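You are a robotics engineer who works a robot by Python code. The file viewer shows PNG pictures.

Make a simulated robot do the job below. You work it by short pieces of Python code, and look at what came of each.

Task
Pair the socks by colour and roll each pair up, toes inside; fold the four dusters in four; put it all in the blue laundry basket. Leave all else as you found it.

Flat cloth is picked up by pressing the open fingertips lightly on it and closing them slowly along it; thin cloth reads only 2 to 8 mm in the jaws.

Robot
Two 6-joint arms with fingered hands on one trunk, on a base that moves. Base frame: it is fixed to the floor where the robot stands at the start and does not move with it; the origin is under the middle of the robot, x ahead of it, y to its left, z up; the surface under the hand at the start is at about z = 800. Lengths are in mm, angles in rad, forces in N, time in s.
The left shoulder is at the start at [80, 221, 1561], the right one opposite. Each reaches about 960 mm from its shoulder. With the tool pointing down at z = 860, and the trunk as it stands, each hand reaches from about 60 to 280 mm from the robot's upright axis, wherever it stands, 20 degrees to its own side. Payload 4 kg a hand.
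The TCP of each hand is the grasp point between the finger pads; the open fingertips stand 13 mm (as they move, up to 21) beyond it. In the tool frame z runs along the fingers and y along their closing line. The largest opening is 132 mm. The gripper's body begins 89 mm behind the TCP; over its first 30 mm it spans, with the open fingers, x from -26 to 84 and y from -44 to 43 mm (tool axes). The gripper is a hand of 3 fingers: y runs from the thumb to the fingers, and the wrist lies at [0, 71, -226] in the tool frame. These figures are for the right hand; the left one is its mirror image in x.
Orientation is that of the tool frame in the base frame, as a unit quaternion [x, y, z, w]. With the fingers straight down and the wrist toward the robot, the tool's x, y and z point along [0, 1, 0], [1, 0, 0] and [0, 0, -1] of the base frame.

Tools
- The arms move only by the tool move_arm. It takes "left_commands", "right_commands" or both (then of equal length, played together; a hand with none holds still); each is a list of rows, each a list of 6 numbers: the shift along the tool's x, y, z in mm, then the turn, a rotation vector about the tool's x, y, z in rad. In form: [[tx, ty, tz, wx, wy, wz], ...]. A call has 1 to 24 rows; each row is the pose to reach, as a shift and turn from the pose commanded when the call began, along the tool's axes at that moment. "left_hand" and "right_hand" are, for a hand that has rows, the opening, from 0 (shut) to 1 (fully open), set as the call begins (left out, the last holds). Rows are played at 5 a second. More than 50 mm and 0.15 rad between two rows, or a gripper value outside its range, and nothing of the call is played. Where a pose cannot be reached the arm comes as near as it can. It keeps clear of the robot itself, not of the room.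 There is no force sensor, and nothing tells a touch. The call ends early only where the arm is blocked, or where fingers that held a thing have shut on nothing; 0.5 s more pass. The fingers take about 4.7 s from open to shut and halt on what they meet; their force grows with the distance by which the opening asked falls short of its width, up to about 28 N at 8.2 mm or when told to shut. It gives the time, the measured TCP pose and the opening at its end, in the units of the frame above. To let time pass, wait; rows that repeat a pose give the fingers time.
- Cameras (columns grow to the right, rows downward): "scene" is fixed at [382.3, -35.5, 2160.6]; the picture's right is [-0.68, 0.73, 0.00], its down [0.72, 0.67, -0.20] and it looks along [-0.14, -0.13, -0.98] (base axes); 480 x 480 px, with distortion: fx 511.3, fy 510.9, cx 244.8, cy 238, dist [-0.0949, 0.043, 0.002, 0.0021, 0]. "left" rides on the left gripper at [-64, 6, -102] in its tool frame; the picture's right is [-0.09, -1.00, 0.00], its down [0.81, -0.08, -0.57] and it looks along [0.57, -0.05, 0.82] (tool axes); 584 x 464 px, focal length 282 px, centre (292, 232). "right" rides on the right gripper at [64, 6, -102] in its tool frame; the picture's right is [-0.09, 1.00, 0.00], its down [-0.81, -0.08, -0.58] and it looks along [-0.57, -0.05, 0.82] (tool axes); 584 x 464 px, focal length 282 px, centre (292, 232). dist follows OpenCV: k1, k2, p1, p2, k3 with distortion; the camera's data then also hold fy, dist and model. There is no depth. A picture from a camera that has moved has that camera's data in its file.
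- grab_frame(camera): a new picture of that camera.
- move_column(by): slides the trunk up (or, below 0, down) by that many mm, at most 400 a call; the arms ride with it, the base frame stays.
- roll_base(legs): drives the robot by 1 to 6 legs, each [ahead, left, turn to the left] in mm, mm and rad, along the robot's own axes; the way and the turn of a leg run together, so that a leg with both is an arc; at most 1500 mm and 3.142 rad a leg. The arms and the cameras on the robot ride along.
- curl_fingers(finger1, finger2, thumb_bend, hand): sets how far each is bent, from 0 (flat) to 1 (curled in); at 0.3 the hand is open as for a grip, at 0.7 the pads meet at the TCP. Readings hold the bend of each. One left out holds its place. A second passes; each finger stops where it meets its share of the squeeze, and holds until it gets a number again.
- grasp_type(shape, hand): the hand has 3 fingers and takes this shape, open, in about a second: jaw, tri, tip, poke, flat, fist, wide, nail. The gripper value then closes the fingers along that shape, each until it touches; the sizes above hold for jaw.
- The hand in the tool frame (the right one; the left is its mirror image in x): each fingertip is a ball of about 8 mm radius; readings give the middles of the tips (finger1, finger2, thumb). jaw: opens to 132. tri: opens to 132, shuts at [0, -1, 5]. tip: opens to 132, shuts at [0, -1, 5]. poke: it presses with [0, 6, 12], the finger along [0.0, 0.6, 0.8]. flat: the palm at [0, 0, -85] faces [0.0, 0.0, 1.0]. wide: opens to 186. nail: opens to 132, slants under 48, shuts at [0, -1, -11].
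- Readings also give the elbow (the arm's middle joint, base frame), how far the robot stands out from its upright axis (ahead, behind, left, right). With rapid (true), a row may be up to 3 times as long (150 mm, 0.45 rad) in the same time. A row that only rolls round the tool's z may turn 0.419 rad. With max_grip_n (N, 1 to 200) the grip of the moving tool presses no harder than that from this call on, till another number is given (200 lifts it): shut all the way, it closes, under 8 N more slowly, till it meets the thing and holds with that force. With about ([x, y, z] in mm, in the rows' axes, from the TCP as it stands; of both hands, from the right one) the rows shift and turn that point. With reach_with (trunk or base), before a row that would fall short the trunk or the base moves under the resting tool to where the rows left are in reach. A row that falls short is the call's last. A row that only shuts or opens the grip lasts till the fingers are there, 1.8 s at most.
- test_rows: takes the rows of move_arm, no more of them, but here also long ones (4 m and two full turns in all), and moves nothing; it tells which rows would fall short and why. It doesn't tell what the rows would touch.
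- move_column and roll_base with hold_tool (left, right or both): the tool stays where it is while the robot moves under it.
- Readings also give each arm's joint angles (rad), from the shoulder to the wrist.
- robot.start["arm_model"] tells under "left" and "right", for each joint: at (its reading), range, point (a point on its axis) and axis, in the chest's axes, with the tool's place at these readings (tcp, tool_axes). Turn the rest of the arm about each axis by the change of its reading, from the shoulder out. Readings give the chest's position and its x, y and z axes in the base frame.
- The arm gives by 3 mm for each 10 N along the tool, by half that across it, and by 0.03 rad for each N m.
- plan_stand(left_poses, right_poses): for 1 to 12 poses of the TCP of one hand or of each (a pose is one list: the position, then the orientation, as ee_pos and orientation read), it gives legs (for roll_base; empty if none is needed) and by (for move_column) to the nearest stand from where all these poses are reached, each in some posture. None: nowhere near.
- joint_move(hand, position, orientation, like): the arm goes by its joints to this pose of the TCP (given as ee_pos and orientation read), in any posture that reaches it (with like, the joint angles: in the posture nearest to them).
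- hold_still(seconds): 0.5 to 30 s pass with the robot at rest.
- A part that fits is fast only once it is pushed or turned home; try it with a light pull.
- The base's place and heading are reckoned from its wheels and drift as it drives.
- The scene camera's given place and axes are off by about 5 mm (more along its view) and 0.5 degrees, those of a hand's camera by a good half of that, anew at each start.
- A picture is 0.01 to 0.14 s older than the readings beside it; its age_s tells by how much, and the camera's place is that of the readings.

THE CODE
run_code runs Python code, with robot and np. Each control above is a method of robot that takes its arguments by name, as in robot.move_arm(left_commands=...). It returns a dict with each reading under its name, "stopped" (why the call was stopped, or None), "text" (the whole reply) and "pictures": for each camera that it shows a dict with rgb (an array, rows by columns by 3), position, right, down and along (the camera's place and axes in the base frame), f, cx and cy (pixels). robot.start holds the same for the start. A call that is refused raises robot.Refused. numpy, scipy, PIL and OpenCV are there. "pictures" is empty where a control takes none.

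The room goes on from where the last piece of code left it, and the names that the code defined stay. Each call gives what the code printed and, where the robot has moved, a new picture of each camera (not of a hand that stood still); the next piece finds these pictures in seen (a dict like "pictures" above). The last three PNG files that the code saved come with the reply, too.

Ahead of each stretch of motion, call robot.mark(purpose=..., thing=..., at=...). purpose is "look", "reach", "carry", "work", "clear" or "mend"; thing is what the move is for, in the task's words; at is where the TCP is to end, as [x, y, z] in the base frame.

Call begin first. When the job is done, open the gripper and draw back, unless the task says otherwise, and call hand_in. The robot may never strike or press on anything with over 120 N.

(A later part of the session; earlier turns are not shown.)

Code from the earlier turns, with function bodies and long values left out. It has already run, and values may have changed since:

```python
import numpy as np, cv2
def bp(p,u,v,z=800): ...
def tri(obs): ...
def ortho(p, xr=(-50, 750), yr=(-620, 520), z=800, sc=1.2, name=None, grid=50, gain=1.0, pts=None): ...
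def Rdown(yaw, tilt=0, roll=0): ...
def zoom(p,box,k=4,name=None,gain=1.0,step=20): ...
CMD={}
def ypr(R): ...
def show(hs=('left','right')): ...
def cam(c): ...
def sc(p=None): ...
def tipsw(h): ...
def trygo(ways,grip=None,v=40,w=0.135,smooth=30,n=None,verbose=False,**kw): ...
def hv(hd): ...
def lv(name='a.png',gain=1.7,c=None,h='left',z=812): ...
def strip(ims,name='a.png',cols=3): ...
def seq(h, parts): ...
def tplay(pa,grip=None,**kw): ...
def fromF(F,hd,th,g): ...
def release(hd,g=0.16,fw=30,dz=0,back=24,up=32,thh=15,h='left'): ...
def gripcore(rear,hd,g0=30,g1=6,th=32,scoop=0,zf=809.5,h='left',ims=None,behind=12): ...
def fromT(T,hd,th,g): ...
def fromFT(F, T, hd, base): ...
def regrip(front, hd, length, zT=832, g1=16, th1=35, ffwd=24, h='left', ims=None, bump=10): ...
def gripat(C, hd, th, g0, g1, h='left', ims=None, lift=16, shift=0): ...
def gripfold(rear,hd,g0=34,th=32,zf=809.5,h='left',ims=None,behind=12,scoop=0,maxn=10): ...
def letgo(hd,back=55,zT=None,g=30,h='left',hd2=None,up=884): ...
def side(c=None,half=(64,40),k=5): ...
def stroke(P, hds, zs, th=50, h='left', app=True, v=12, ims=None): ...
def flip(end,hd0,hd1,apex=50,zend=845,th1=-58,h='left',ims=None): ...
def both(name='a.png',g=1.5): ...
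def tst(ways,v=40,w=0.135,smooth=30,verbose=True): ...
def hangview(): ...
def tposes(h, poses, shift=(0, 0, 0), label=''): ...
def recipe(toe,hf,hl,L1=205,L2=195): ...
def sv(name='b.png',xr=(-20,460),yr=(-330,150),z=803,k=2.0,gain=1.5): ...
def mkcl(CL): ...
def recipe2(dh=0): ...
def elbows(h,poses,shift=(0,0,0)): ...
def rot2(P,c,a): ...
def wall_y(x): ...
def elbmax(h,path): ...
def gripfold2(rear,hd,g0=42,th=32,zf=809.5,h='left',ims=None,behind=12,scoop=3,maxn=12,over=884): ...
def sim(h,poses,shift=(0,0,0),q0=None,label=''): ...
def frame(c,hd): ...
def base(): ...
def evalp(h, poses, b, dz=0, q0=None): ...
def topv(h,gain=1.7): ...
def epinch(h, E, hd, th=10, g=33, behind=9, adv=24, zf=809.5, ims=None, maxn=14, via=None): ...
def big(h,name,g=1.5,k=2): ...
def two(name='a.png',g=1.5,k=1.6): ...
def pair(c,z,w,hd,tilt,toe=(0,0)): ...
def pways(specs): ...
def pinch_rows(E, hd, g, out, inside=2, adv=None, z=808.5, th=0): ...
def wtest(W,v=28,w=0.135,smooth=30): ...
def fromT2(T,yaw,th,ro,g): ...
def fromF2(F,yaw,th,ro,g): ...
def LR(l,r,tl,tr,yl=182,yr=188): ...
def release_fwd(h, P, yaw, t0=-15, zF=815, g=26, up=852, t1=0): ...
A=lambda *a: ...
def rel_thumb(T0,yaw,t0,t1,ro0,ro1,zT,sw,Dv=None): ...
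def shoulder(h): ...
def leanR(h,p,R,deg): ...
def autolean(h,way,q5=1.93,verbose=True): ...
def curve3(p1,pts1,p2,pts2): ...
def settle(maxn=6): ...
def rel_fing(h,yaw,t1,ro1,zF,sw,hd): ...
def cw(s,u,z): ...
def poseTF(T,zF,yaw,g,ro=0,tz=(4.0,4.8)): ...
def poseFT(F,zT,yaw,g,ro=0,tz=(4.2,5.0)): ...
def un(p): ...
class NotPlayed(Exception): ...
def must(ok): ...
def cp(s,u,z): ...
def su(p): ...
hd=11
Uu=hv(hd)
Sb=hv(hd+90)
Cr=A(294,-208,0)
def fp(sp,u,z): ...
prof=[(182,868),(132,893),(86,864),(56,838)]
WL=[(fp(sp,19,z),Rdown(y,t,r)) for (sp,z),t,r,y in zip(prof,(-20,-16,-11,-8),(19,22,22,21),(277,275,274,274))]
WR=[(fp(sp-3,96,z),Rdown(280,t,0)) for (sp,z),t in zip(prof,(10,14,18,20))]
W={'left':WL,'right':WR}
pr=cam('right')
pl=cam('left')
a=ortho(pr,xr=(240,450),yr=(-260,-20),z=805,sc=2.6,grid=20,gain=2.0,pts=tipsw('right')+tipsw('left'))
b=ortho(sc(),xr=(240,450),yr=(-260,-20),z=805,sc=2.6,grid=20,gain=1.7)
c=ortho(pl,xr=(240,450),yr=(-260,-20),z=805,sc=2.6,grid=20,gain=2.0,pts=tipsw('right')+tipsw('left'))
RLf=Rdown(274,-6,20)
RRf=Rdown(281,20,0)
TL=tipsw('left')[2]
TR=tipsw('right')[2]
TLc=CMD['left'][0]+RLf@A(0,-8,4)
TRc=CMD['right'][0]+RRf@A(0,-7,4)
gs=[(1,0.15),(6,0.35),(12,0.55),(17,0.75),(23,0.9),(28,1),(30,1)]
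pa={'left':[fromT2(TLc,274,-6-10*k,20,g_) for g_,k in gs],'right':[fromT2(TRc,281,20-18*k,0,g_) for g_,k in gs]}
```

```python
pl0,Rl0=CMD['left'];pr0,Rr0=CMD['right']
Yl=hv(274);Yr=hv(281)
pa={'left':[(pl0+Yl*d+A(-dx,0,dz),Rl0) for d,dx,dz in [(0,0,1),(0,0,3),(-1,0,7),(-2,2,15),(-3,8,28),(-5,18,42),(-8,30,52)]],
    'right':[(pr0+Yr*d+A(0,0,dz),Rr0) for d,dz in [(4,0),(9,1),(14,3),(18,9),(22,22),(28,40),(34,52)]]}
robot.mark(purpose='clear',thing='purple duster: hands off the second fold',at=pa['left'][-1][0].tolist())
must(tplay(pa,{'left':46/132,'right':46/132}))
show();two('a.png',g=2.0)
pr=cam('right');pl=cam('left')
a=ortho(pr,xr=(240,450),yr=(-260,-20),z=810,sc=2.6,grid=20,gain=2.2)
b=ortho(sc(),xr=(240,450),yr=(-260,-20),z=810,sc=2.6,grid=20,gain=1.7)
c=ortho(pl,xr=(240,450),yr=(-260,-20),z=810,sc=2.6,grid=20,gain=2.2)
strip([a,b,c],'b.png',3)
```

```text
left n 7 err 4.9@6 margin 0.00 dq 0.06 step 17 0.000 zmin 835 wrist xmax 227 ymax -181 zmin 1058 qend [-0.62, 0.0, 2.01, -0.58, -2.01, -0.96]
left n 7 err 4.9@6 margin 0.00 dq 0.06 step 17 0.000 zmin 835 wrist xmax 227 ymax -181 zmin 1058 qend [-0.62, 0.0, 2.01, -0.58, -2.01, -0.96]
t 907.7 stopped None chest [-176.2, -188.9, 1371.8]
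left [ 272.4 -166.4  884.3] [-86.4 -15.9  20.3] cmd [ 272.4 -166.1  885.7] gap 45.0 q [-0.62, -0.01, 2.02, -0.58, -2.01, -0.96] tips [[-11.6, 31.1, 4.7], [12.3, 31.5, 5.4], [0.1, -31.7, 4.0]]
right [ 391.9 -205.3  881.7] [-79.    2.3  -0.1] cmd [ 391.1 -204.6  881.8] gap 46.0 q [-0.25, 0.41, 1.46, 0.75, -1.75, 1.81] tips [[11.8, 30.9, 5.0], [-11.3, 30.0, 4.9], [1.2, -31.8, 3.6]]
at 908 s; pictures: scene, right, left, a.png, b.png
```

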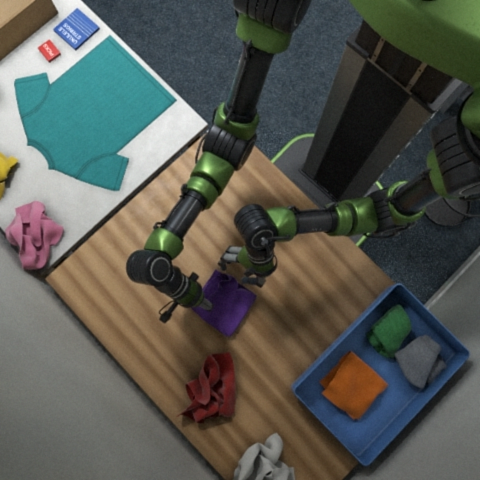

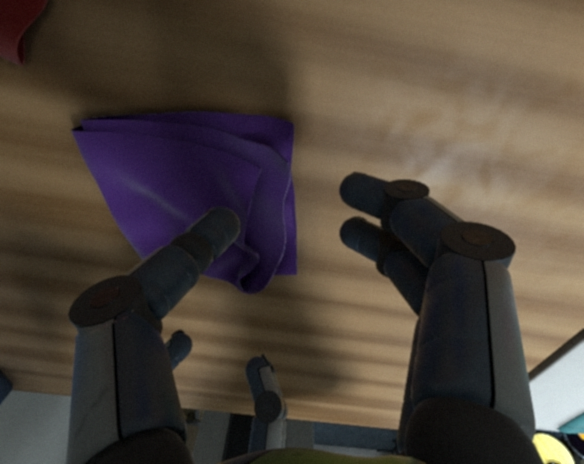

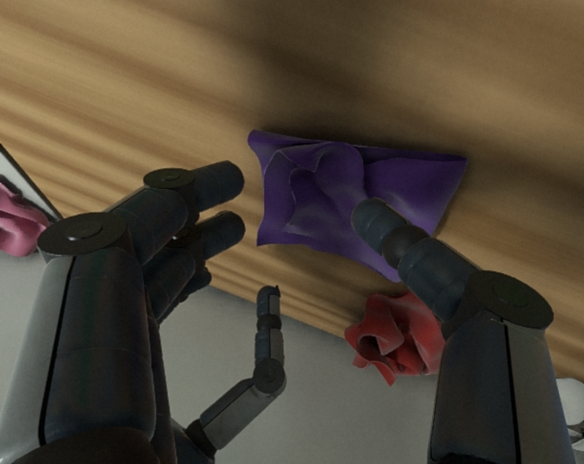

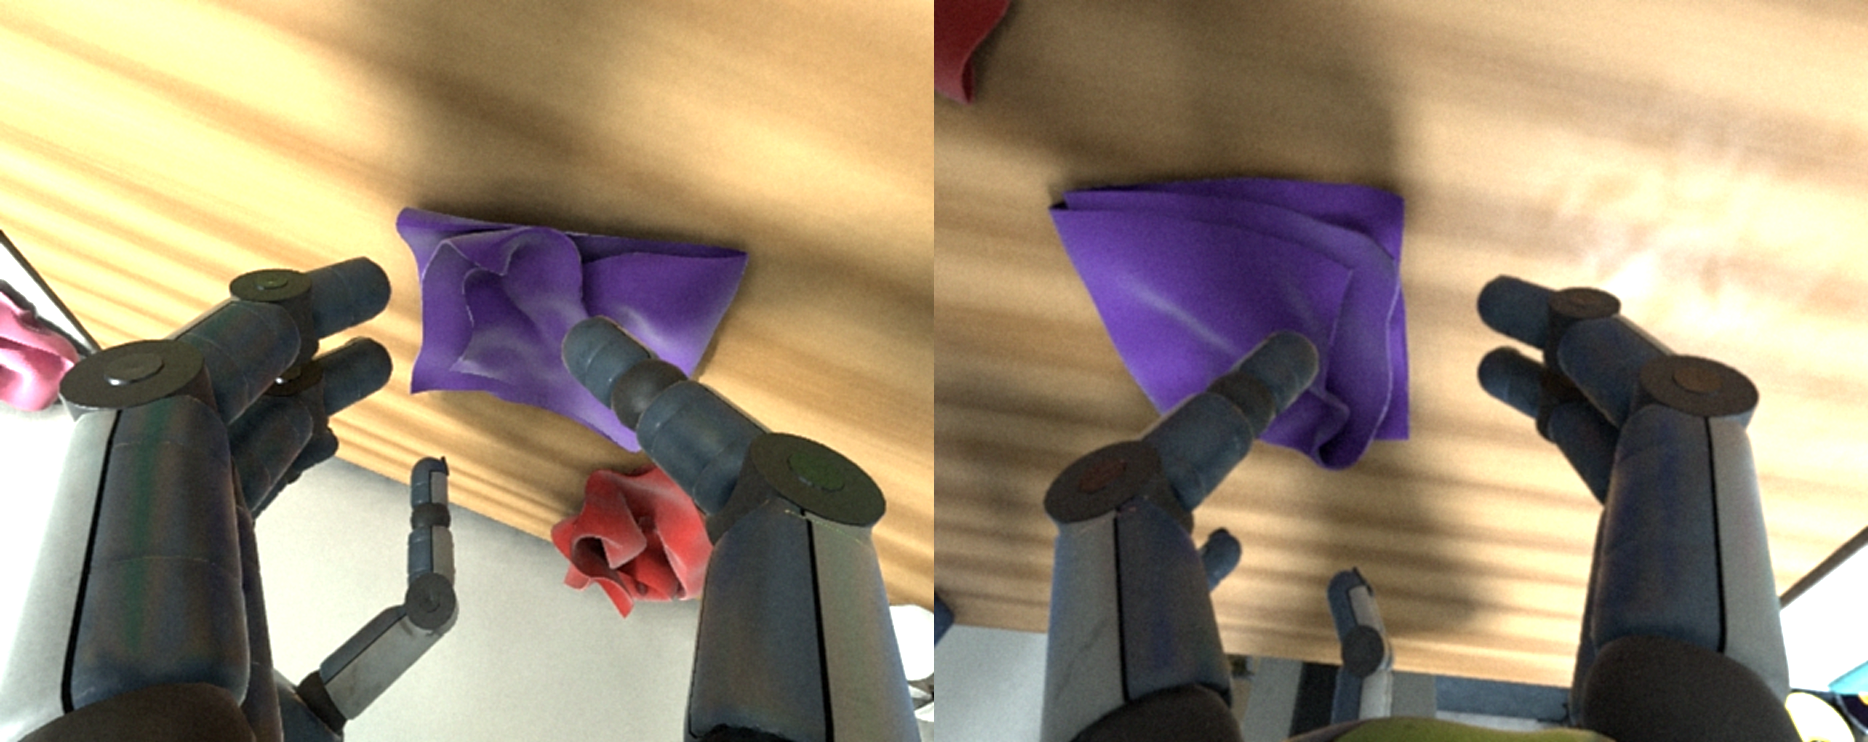

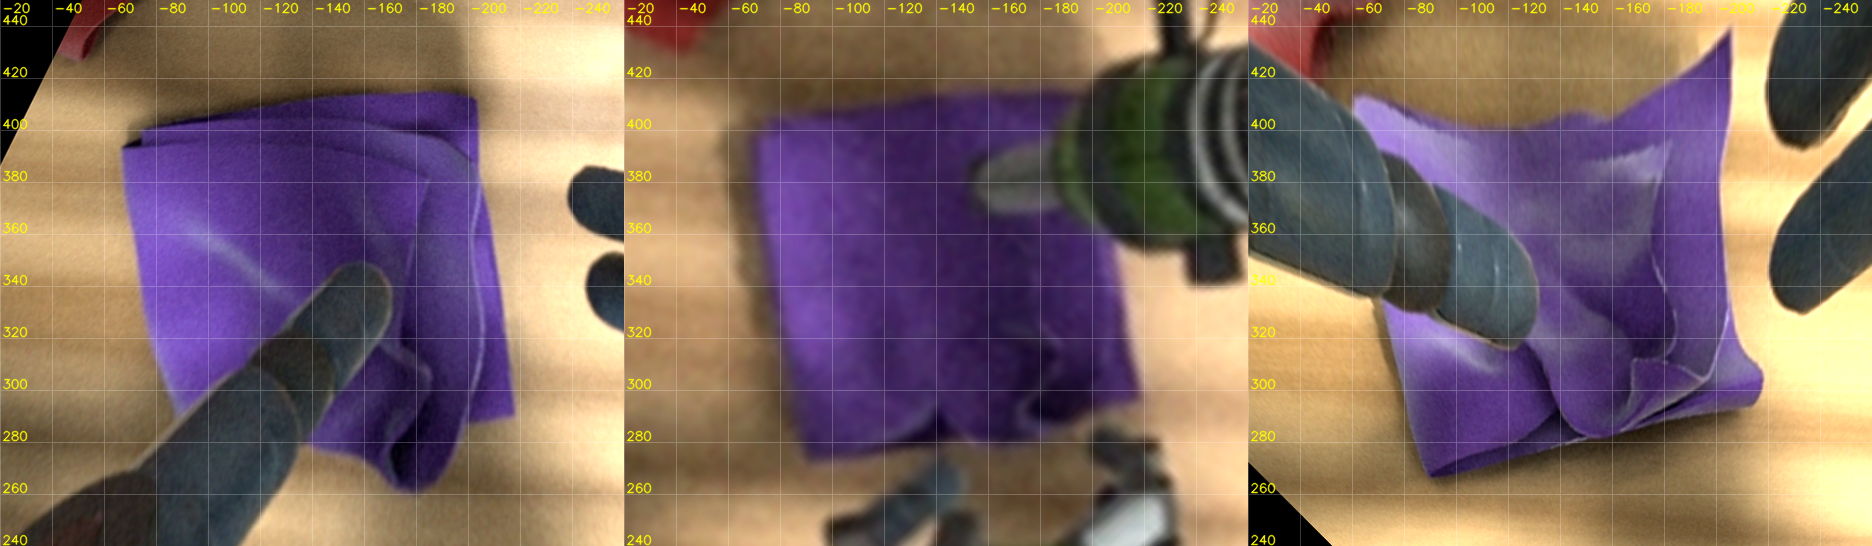

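```python
pr=cam('right');pl=cam('left')
strip([zoom(pl,(240,115,480,290),4,gain=2.6),zoom(pr,(65,100,310,300),4,gain=2.6)],'e.png',2)
print(tri([(pl,317,172),(pr,240,279)]))
```

```text
(array([ 295.32635801, -169.25879271,  826.60669038]), [array([-6.3, -3.2]), array([-5.5, -0.8])])
at 908 s; pictures: e.png
```

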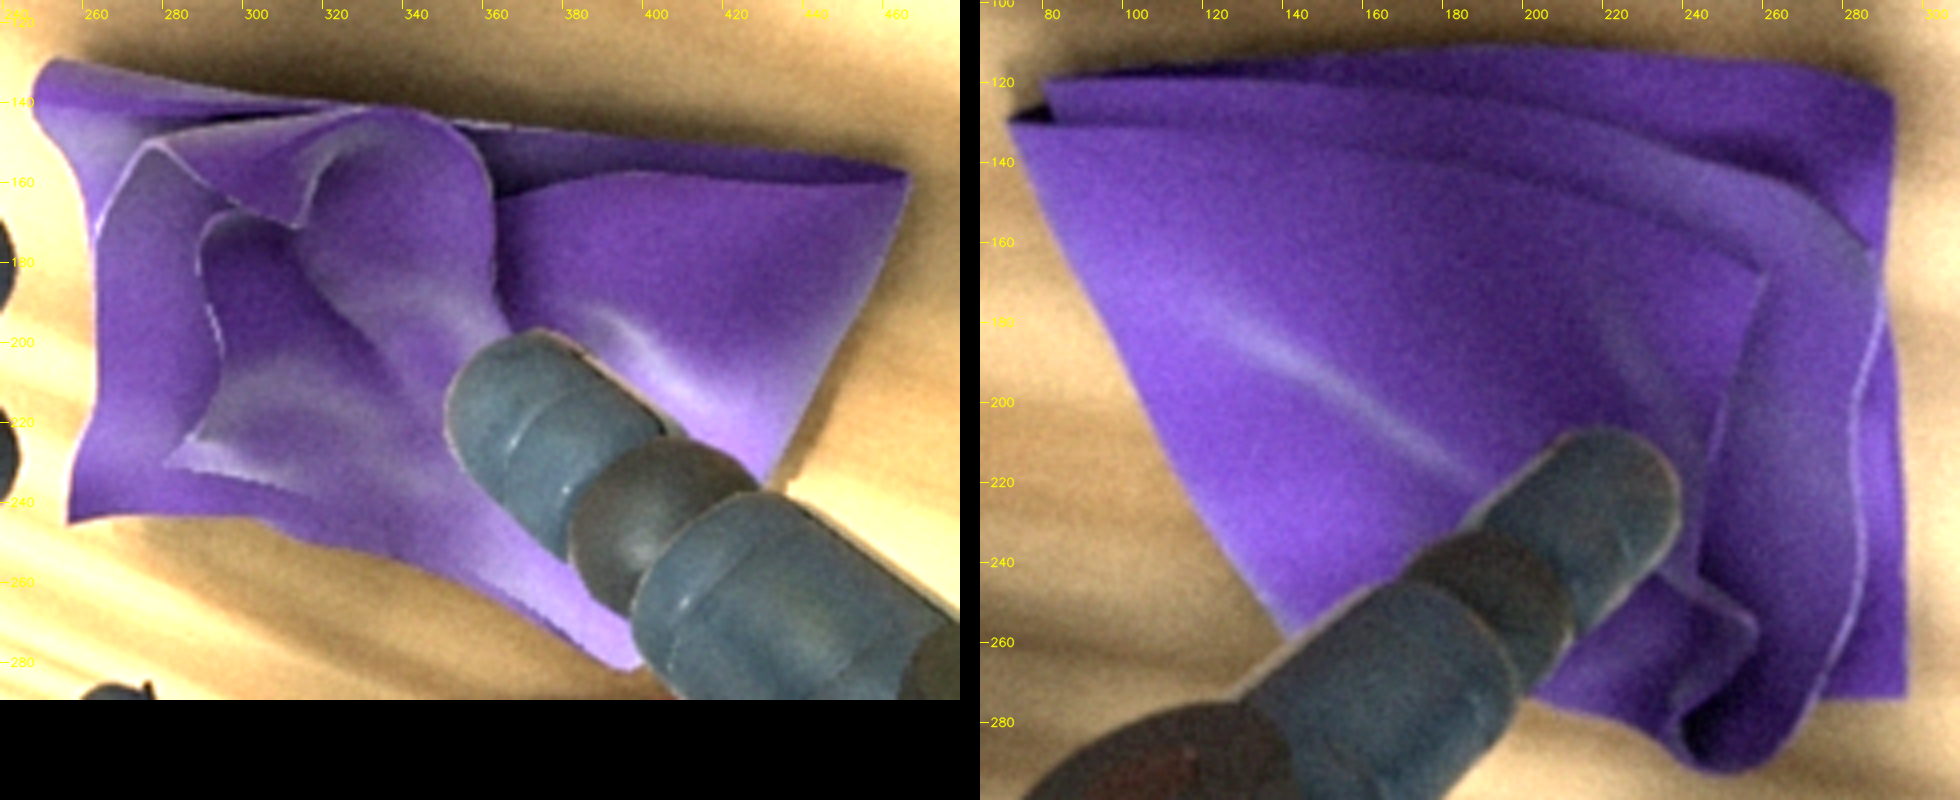

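```python
T=A(292,-107,816.2)
P,R=poseTF(T,821.5,281,40,tz=(4.0,4.9));print(P,ypr(R))
W={'left':[(A(262,-70,900),Rdown(272,-22,20)),(A(270,50,900),Rdown(274,-22,14))],'right':[(A(385,-200,885),Rdown(281,0)),(P+A(25,-12,55),R),(P+A(0,0,36),R),(P+A(0,0,22),R)]}
must(wtest(W,v=26))
robot.mark(purpose='reach',thing='purple duster: kink in the upper layers',at=P.tolist())
must(trygo(W,{'right':40/132,'left':40/132},v=26,smooth=20))
show();print(np.round(tipsw('right')))
lv('e.png',h='right',z=820,gain=2.2)
```

```text
[ 297.41761071 -134.87119092  823.33065289] [-79.   -6.2   0. ]
left n 10 err 0.2@9 margin 0.00 dq 0.09 step 24 0.027 zmin 888 wrist xmax 214 ymax 63 zmin 1111 qend [0.1, -0.11, 2.19, -0.33, -1.86, -1.6]
right n 10 err 0.3@6 margin 0.25 dq 0.04 step 15 0.035 zmin 845 wrist xmax 398 ymax -180 zmin 1077 qend [-0.52, 0.25, 1.61, 0.56, -1.64, 1.99]
    ['every row is in reach'] (285, array([-101.,   33.,  995.]))
t 910.3 stopped None chest [-176.9, -188.1, 1371.8]
left [270.2  49.8 900.7] [-86.4 -21.9  14.2] cmd [270.  50. 900.] gap 39.0 q [0.1, -0.11, 2.2, -0.33, -1.86, -1.61] tips [[-11.7, 28.1, 4.8], [12.0, 28.5, 5.8], [0.6, -28.9, 4.6]]
right [ 297.4 -134.9  845.5] [-79.  -6.  -0.] cmd [ 297.4 -134.9  845.3] gap 40.5 q [-0.52, 0.24, 1.62, 0.56, -1.64, 2.0] tips [[12.1, 27.6, 4.9], [-11.4, 27.9, 5.1], [-0.4, -29.4, 4.3]]
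[[ 315. -160.  844.]
 [ 292. -165.  843.]
 [ 291. -107.  838.]]
at 910 s; pictures: scene, right, left, e.png
```

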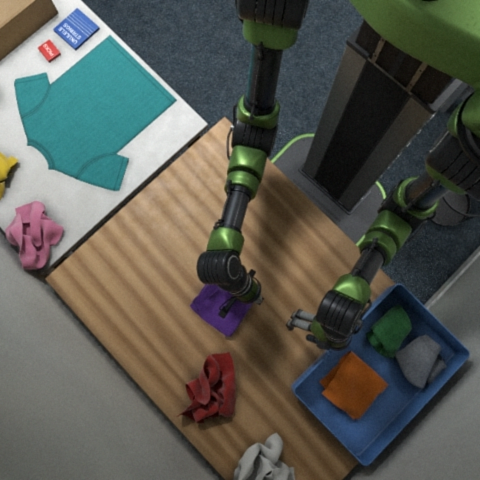

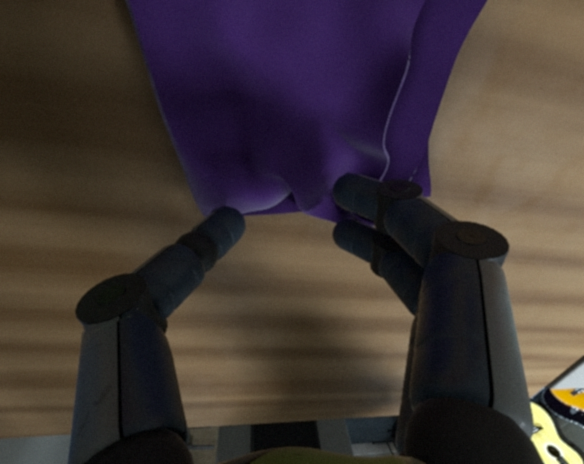

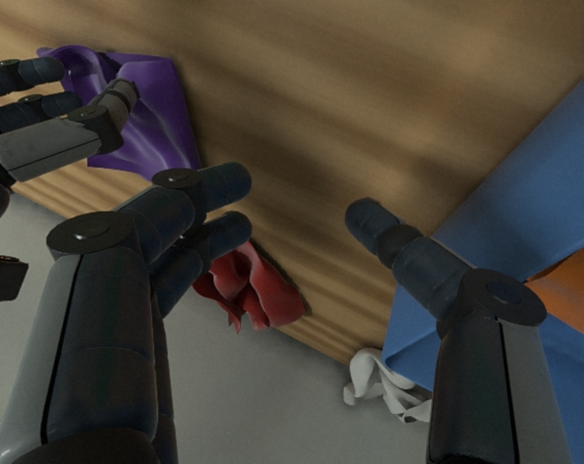

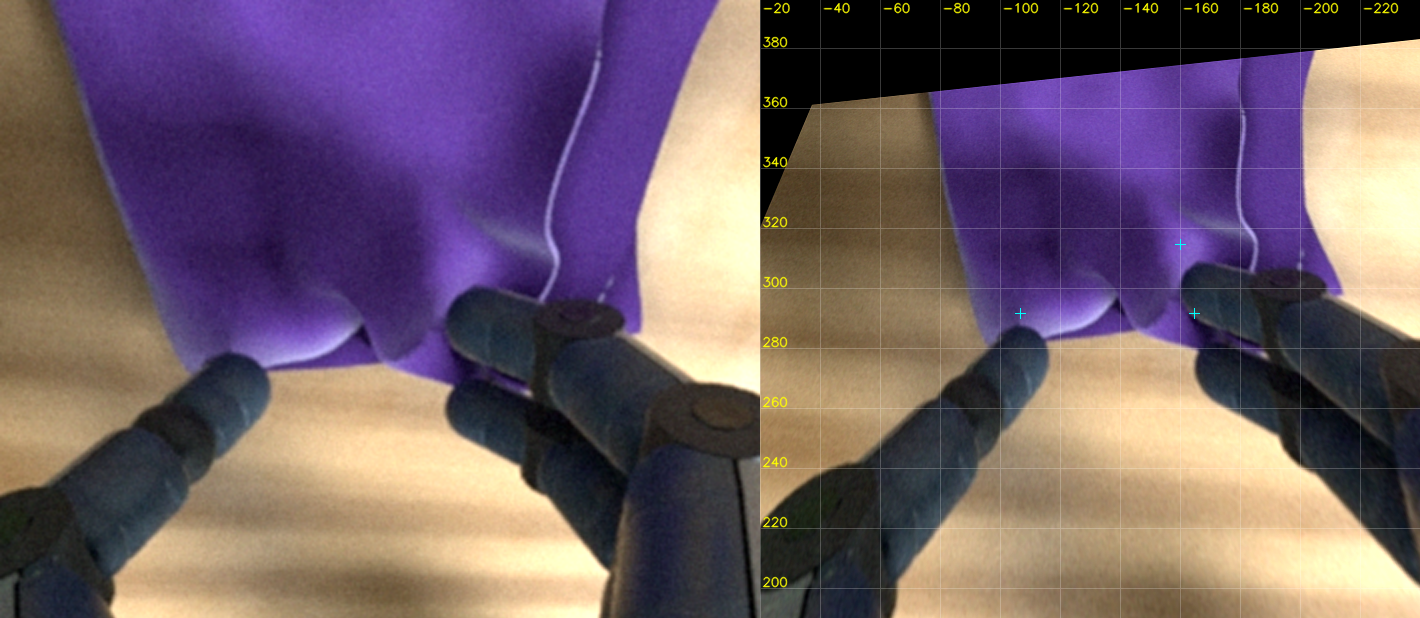

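```python
T=A(296,-104,815.8);tz=(4.2,5.0)
P,R=poseTF(T,820.5,279,40,tz=tz)
robot.mark(purpose='work',thing='purple duster: stroke the kink out',at=poseTF(T,821,279,78,tz=tz)[0].tolist())
must(tplay({'right':[(P+A(0,0,12),R),(P+A(0,0,3),R),(P,R)]}))
print(np.round(tipsw('right'),1))
rows=[poseTF(T,820.5,279,g_,tz=tz) for g_ in (45,51,56,62,67,73,78,80)]
must(tplay({'right':rows},{'right':80/132}))
print(np.round(tipsw('right'),1))
p1=topv('right',2.4)
P2,R2=rows[-1]
robot.mark(purpose='clear',thing='purple duster: hand off',at=[350,-260,890])
must(trygo({'right':[(P2+A(0,0,22),R2),(P2+A(12,-28,55),R2),(A(350,-270,895),Rdown(270,0))]},v=24,smooth=16))
show();two('a.png',g=2.0)
strip([p1,ortho(sc(),xr=(240,450),yr=(-260,-20),z=810,sc=2.6,grid=20,gain=1.7)],'b.png',2)
```

```text
[[ 316.6 -158.5  821.3]
 [ 293.4 -162.6  821.2]
 [ 295.  -104.5  816.3]]
[[ 322.5 -197.7  821.2]
 [ 298.9 -202.4  820.6]
 [ 295.1 -103.7  815.4]]
t 915.6 stopped None chest [-176.7, -188.6, 1371.8]
left [269.9  49.8 900.1] [-86.3 -21.8  14.2] cmd [270.  50. 900.] gap 39.0 q [0.1, -0.12, 2.2, -0.33, -1.86, -1.61] tips [[-11.7, 28.1, 4.8], [12.0, 28.5, 5.8], [0.6, -28.9, 4.6]]
right [ 350.1 -270.6  894.7] [-89.9   0.1  -0.1] cmd [ 350. -270.  895.] gap 80.0 q [-0.16, 0.24, 1.75, 0.71, -1.8, 1.96] tips [[11.7, 48.0, 4.5], [-12.4, 48.8, 5.1], [-0.2, -49.3, 4.8]]
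at 916 s; pictures: scene, right, a.png, b.png
```

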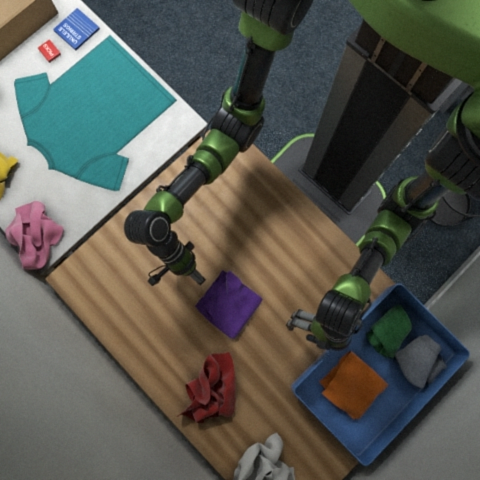

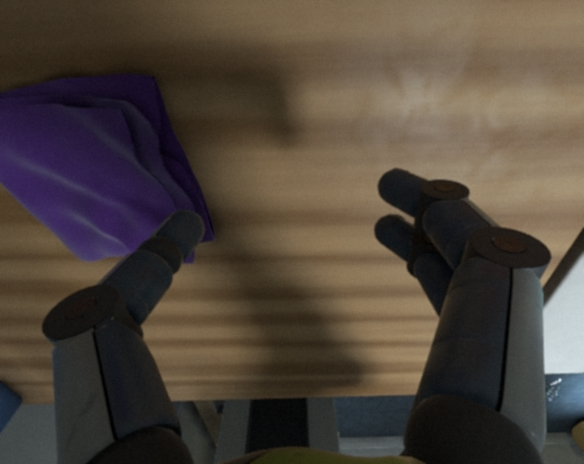

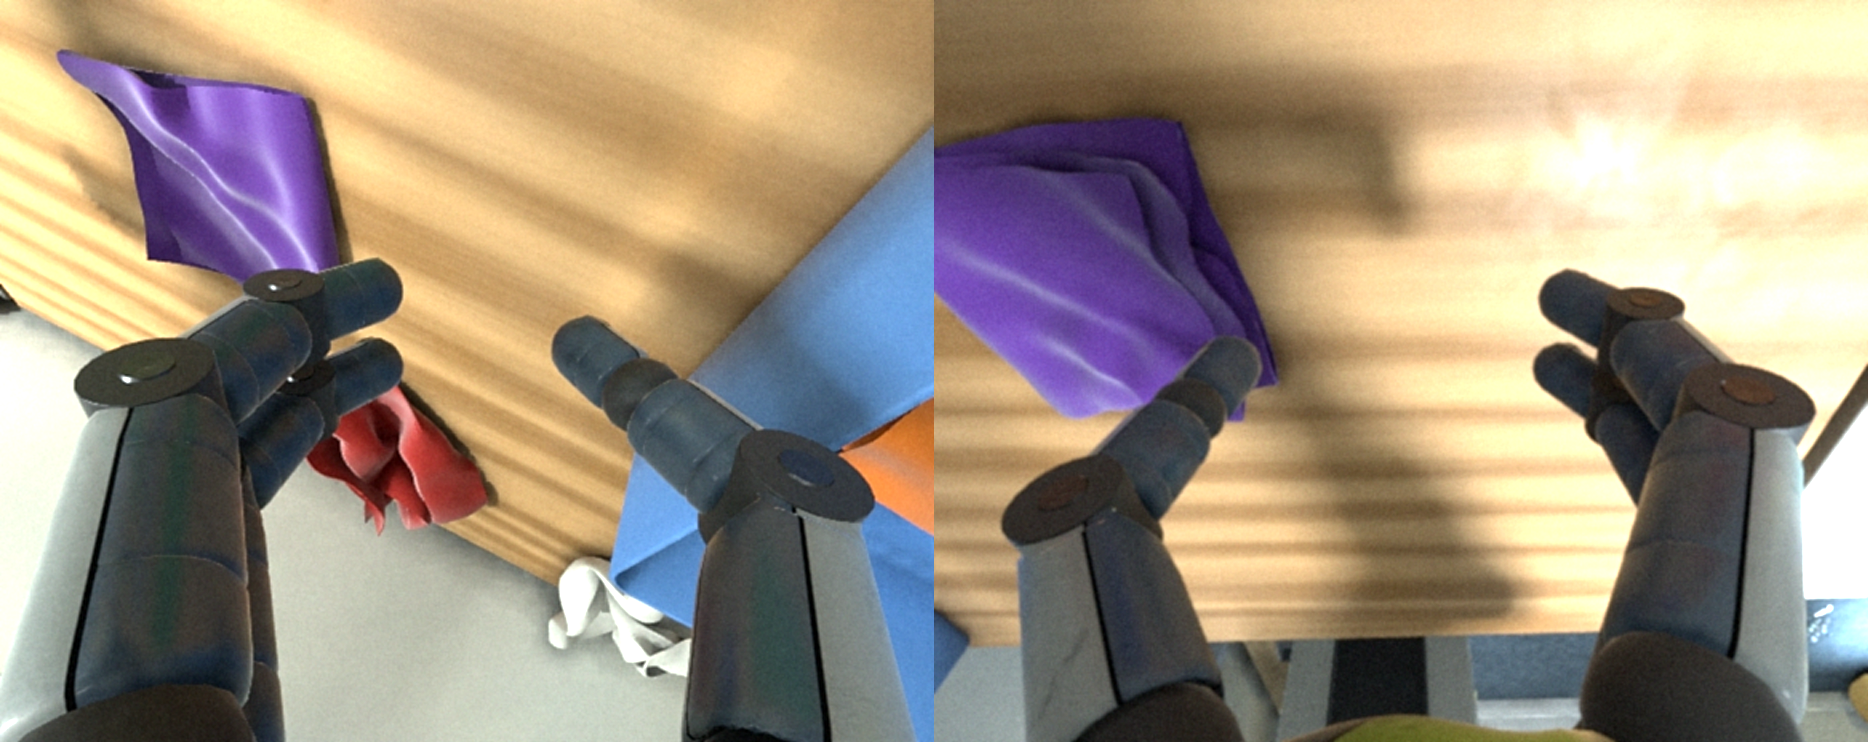

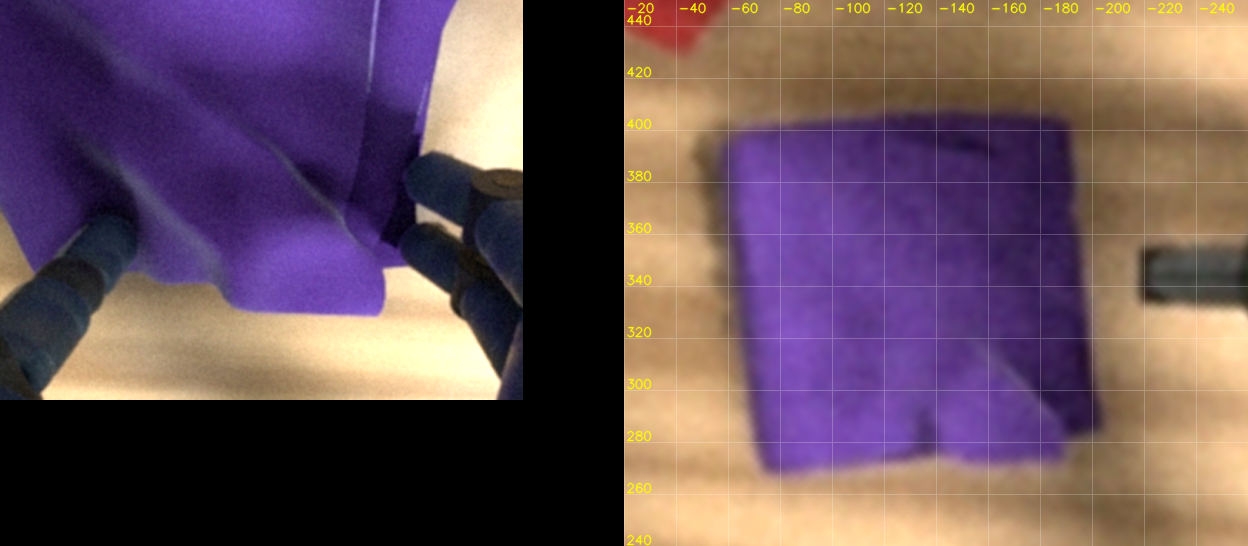

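```python
M=A(334,-66,0);Y=hv(277)
T0=M-13*Y;T0[2]=809.4
P,R=fromT2(T0,277,-20,4,40)
W={'left':[(P+A(-12,30,42),Rdown(276,-21,8)),(P+A(0,3,16),R),(P,R)]}
must(wtest(W,v=22))
robot.mark(purpose='reach',thing='purple duster: second crease',at=P.tolist())
must(trygo(W,{'left':40/132},v=20,smooth=16))
print(np.round(tipsw('left'),1))
lv('e.png',h='left',z=812,gain=2.0)
```

```text
left n 9 err 0.1@8 margin 0.07 dq 0.08 step 21 0.038 zmin 823 wrist xmax 318 ymax 52 zmin 1059 qend [-0.24, 0.14, 1.69, -0.37, -1.89, -1.28]
    ['every row is in reach'] (296, array([-95.,  34., 995.]))
[[ 327.7 -109.2  828.4]
 [ 351.2 -106.5  829.3]
 [ 333.3  -54.1  810.1]]
at 918 s; pictures: scene, left, e.png
```

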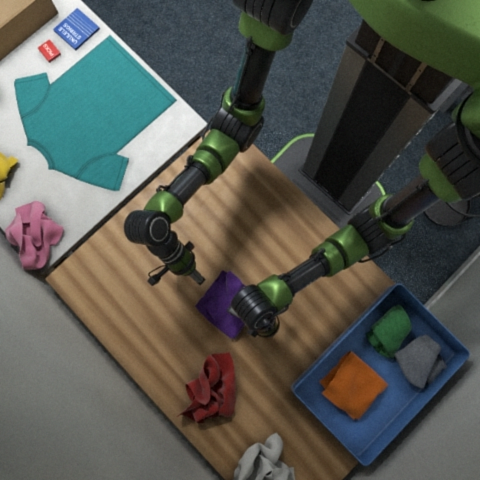

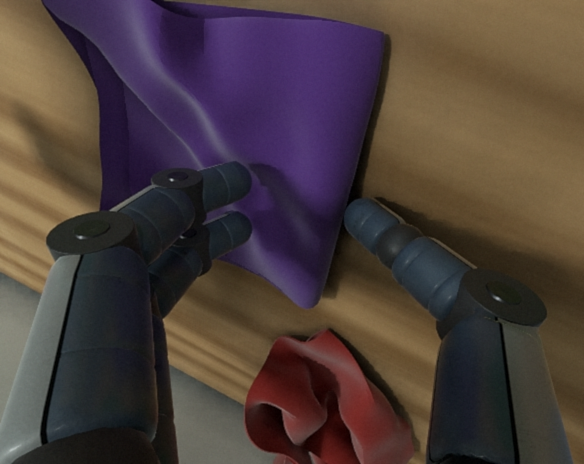

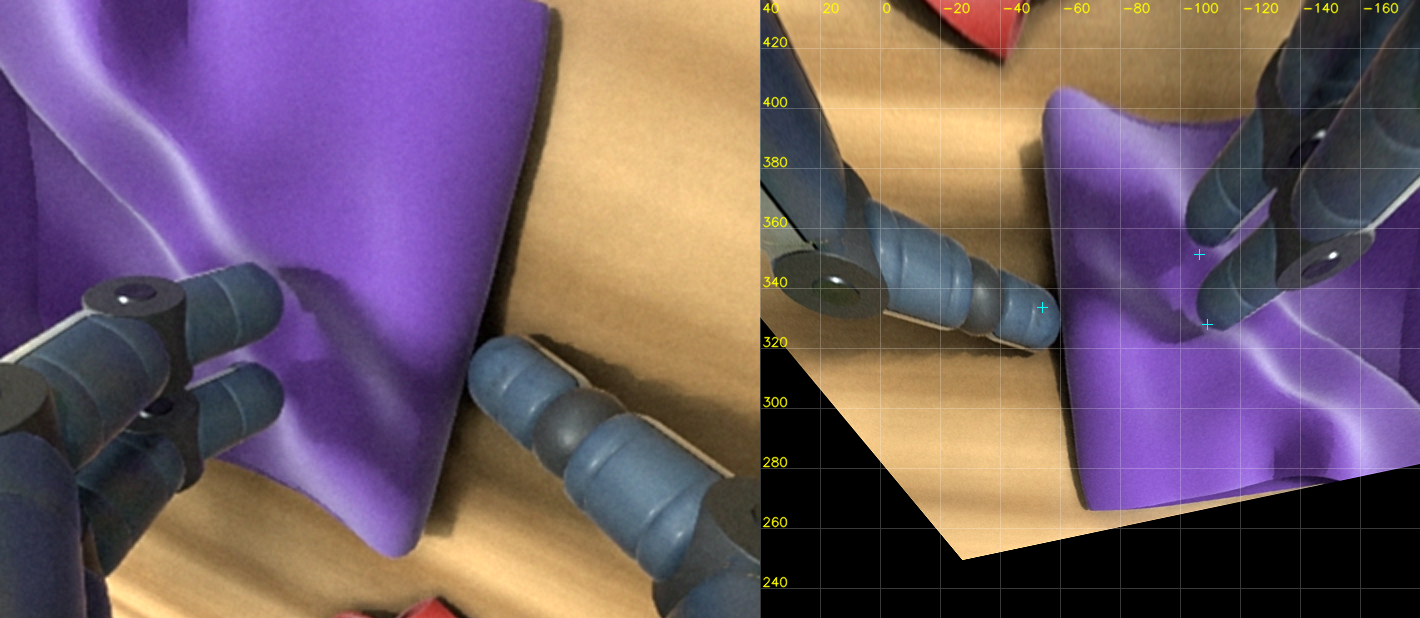

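```python
robot.mark(purpose='work',thing='purple duster: pinch all four layers',at=[337,-96,816])
rows=[fromT2(T0,277,-13,4,40)]
for i in range(9):
    gg=max(-2,40-5.6*(i+1));k=min(1,(i+1)/7)
    rows.append(fromT2(T0+Y*37*k+A(0,0,1.0*k*k),277,-13-11*k,4,gg))
must(tplay({'left':rows[:1]}))
must(tplay({'left':rows[1:]},{'left':0},max_grip_n=16))
p1=topv('left',2.0);show(['left'])
P1,R1=CMD['left']
robot.mark(purpose='carry',thing='purple duster to the basket',at=[265,285,850])
way=autolean('left',[(P1+A(0,8,20),Rdown(277,-28,6)),(P1+A(-4,26,55),Rdown(276,-32,10))])
must(trygo({'left':way},v=16,smooth=10))
p2=topv('left',2.0);strip([p1,p2,topv('right',2.0)],'b.png',3);two('a.png',g=1.8)
```

```text
t 921.3 stopped None chest [-176.1, -188.9, 1371.8]
left [337.9 -96.2 817.6] [-83.1 -23.9   4.1] cmd [337.3 -95.5 817.3] gap 0.0 q [-0.24, 0.13, 1.69, -0.3, -1.86, -1.25] tips [[-11.9, 3.3, 6.3], [11.1, 2.8, 7.0], [0.0, -8.3, 4.4]]
left leans [0, 0] [[-83.0, -28.0, 6.0], [-84.0, -32.0, 10.0]]
at 923 s; pictures: scene, left, b.png, a.png
```

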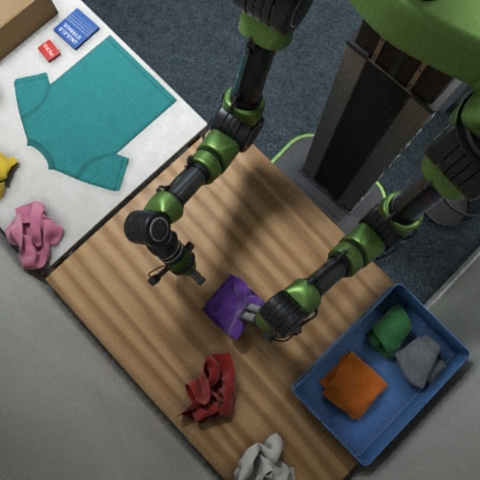

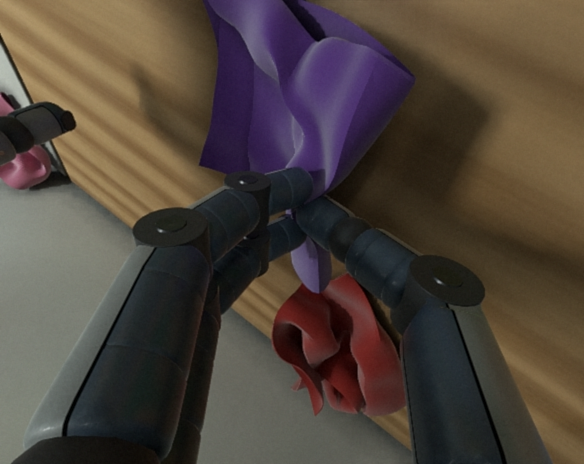

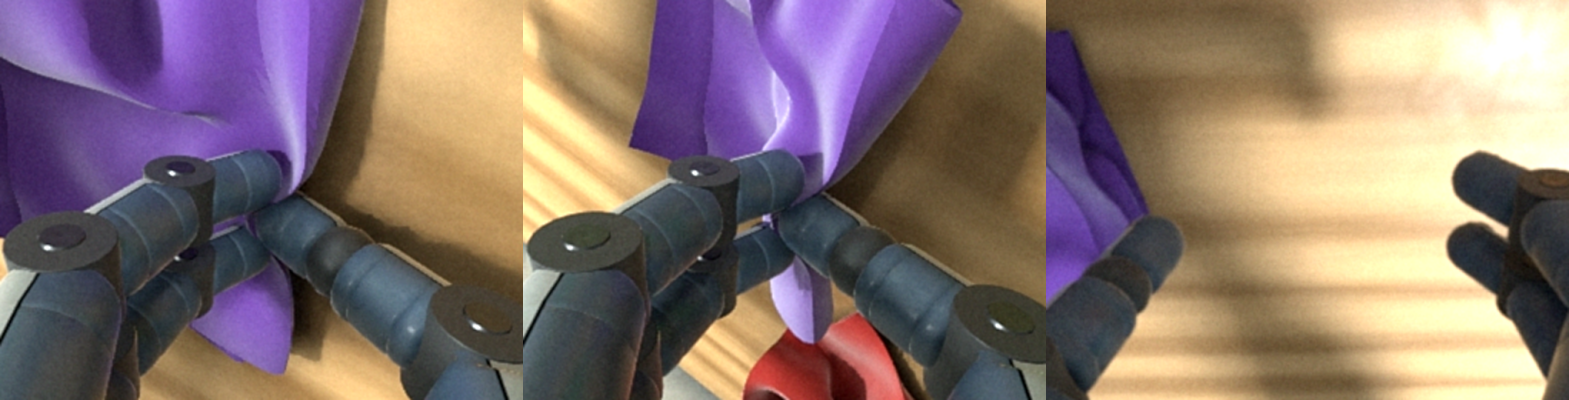

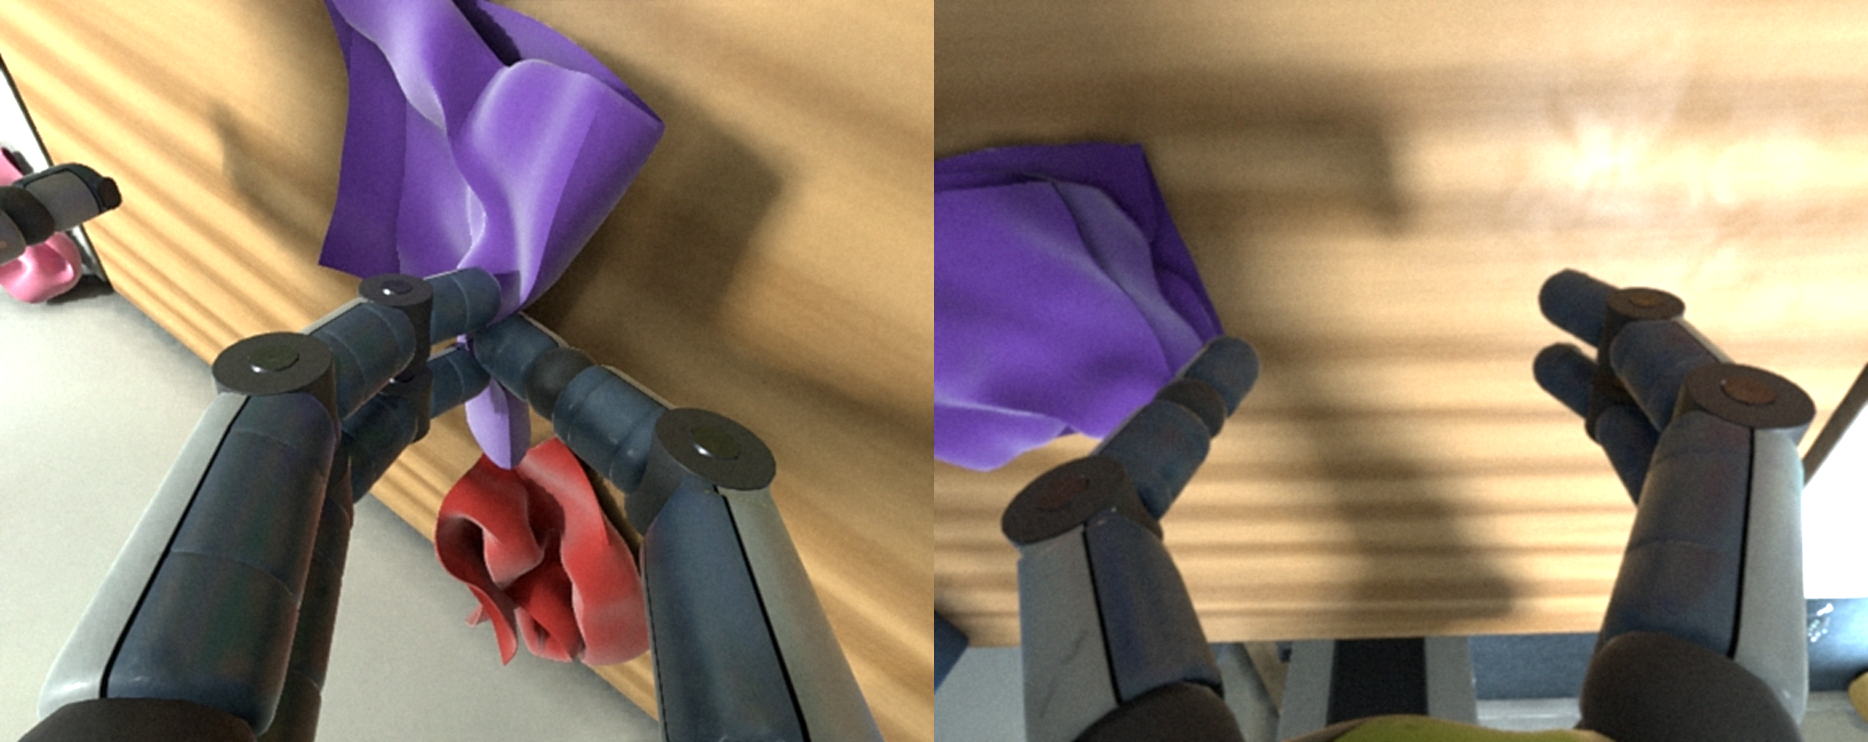

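```python
way=autolean('left',[(A(328,-58,925),Rdown(272,-32,10)),(A(320,-40,985),Rdown(266,-32,10))])
must(wtest({'left':way},v=24))
must(trygo({'left':way},v=22,smooth=20))
two('a.png',g=1.8);sv('b.png',xr=(180,460),yr=(-200,80),z=930,k=2.5);show(['left'])
```

```text
left leans [6, 14] [[-91.8, -33.3, 17.0], [-102.9, -32.4, 26.6]]
left n 6 err 0.3@0 margin 0.11 dq 0.07 step 23 0.064 zmin 886 wrist xmax 282 ymax 29 zmin 1110 qend [-0.01, 0.03, 2.26, -0.11, -1.9, -1.56]
    ['every row is in reach'] (311, array([-51.,  33., 998.]))
t 925.0 stopped None chest [-176.4, -188.6, 1371.8]
left [320.5 -41.1 985.2] [-103.1  -32.3   26.6] cmd [320. -40. 985.] gap 0.0 q [-0.0, 0.02, 2.27, -0.1, -1.9, -1.56] tips [[-11.9, 3.3, 6.3], [11.1, 2.8, 7.0], [0.0, -8.3, 4.4]]
at 926 s; pictures: scene, left, a.png, b.png
```

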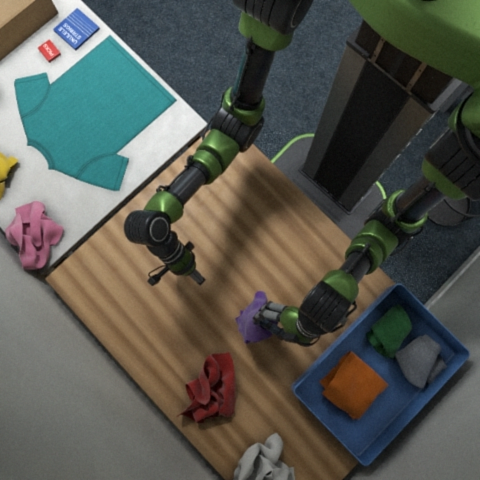

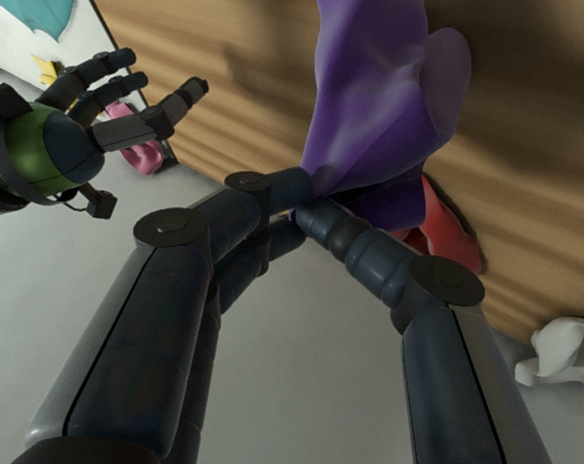

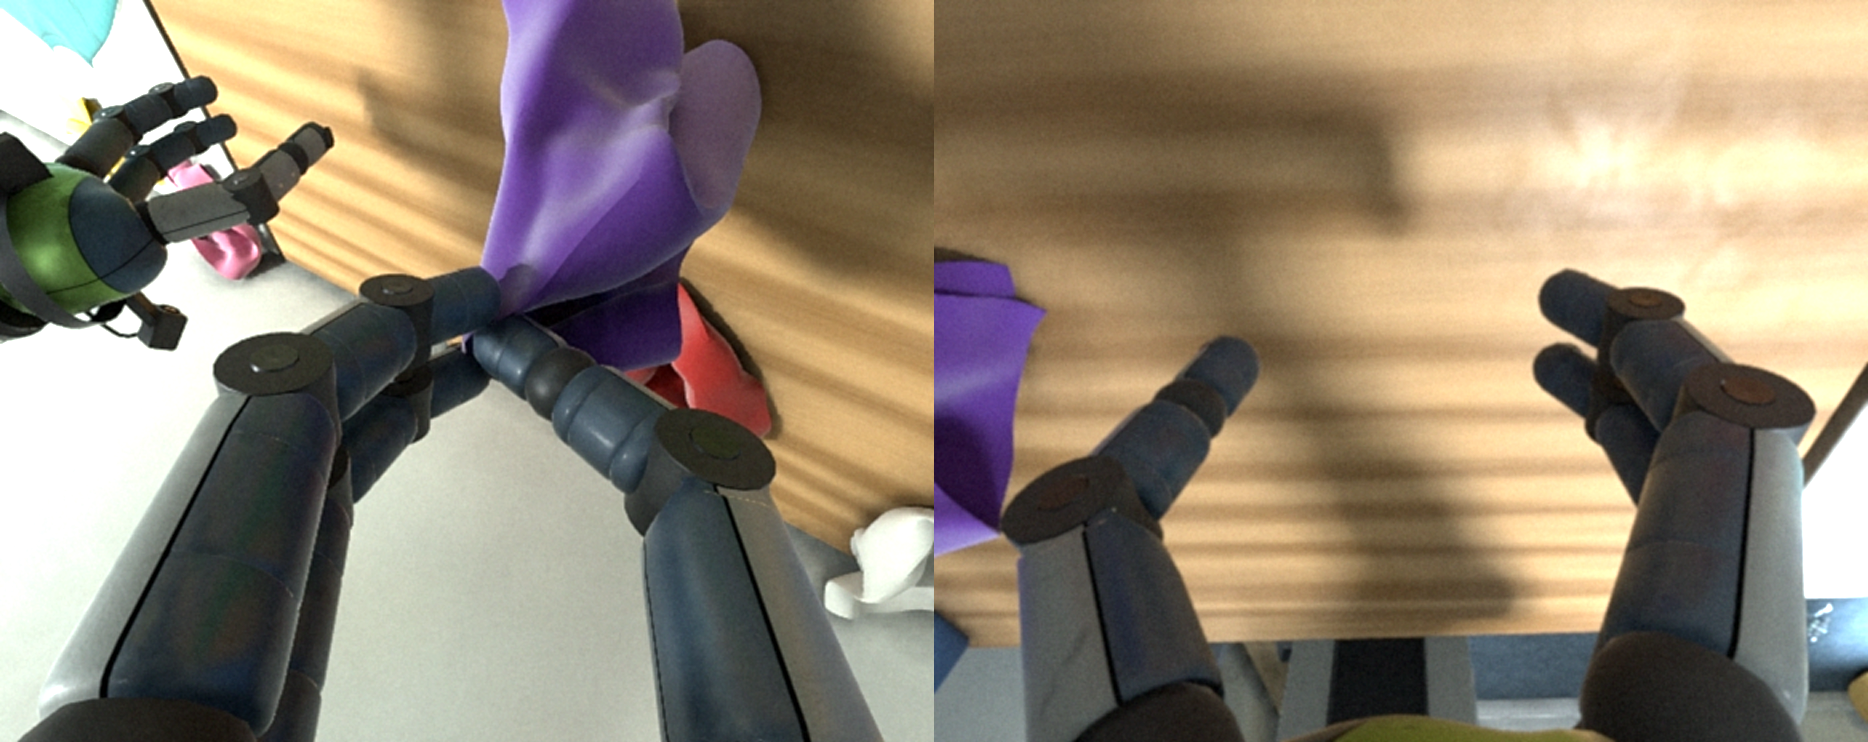

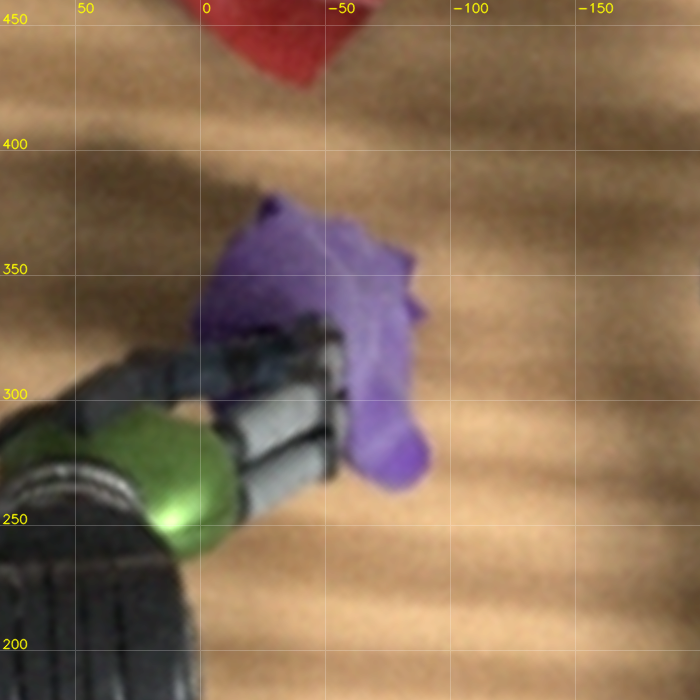

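```python
pr=cam('right');pl=cam('left')
strip([zoom(pl,(270,0,500,270),3,gain=2.6),zoom(pr,(0,130,130,400),3,gain=2.2),zoom(sc(),(215,275,295,355),10,gain=1.8,step=10)],'f.png',3)
for z in (802,830,860): print(z,[np.round(bp(pr,u,v,z)) for u,v in [(46,165),(70,195),(42,328)]],[np.round(bp(pl,u,v,z)) for u,v in [(424,225),(450,28),(440,143)]])
```

```text
802 [array([353., -94., 802.]), array([328., -98., 802.]), array([173.,  23., 802.])] [array([508.,  -0., 802.]), array([311., -37., 802.]), array([397., -16., 802.])]
830 [array([ 362., -121.,  830.]), array([ 341., -124.,  830.]), array([208., -20., 830.])] [array([475.,   1., 830.]), array([301., -31., 830.]), array([377., -13., 830.])]
860 [array([ 371., -149.,  860.]), array([ 354., -152.,  860.]), array([245., -67., 860.])] [array([440.,   2., 860.]), array([290., -25., 860.]), array([355., -10., 860.])]
at 926 s; pictures: none, as the robot has not moved
```

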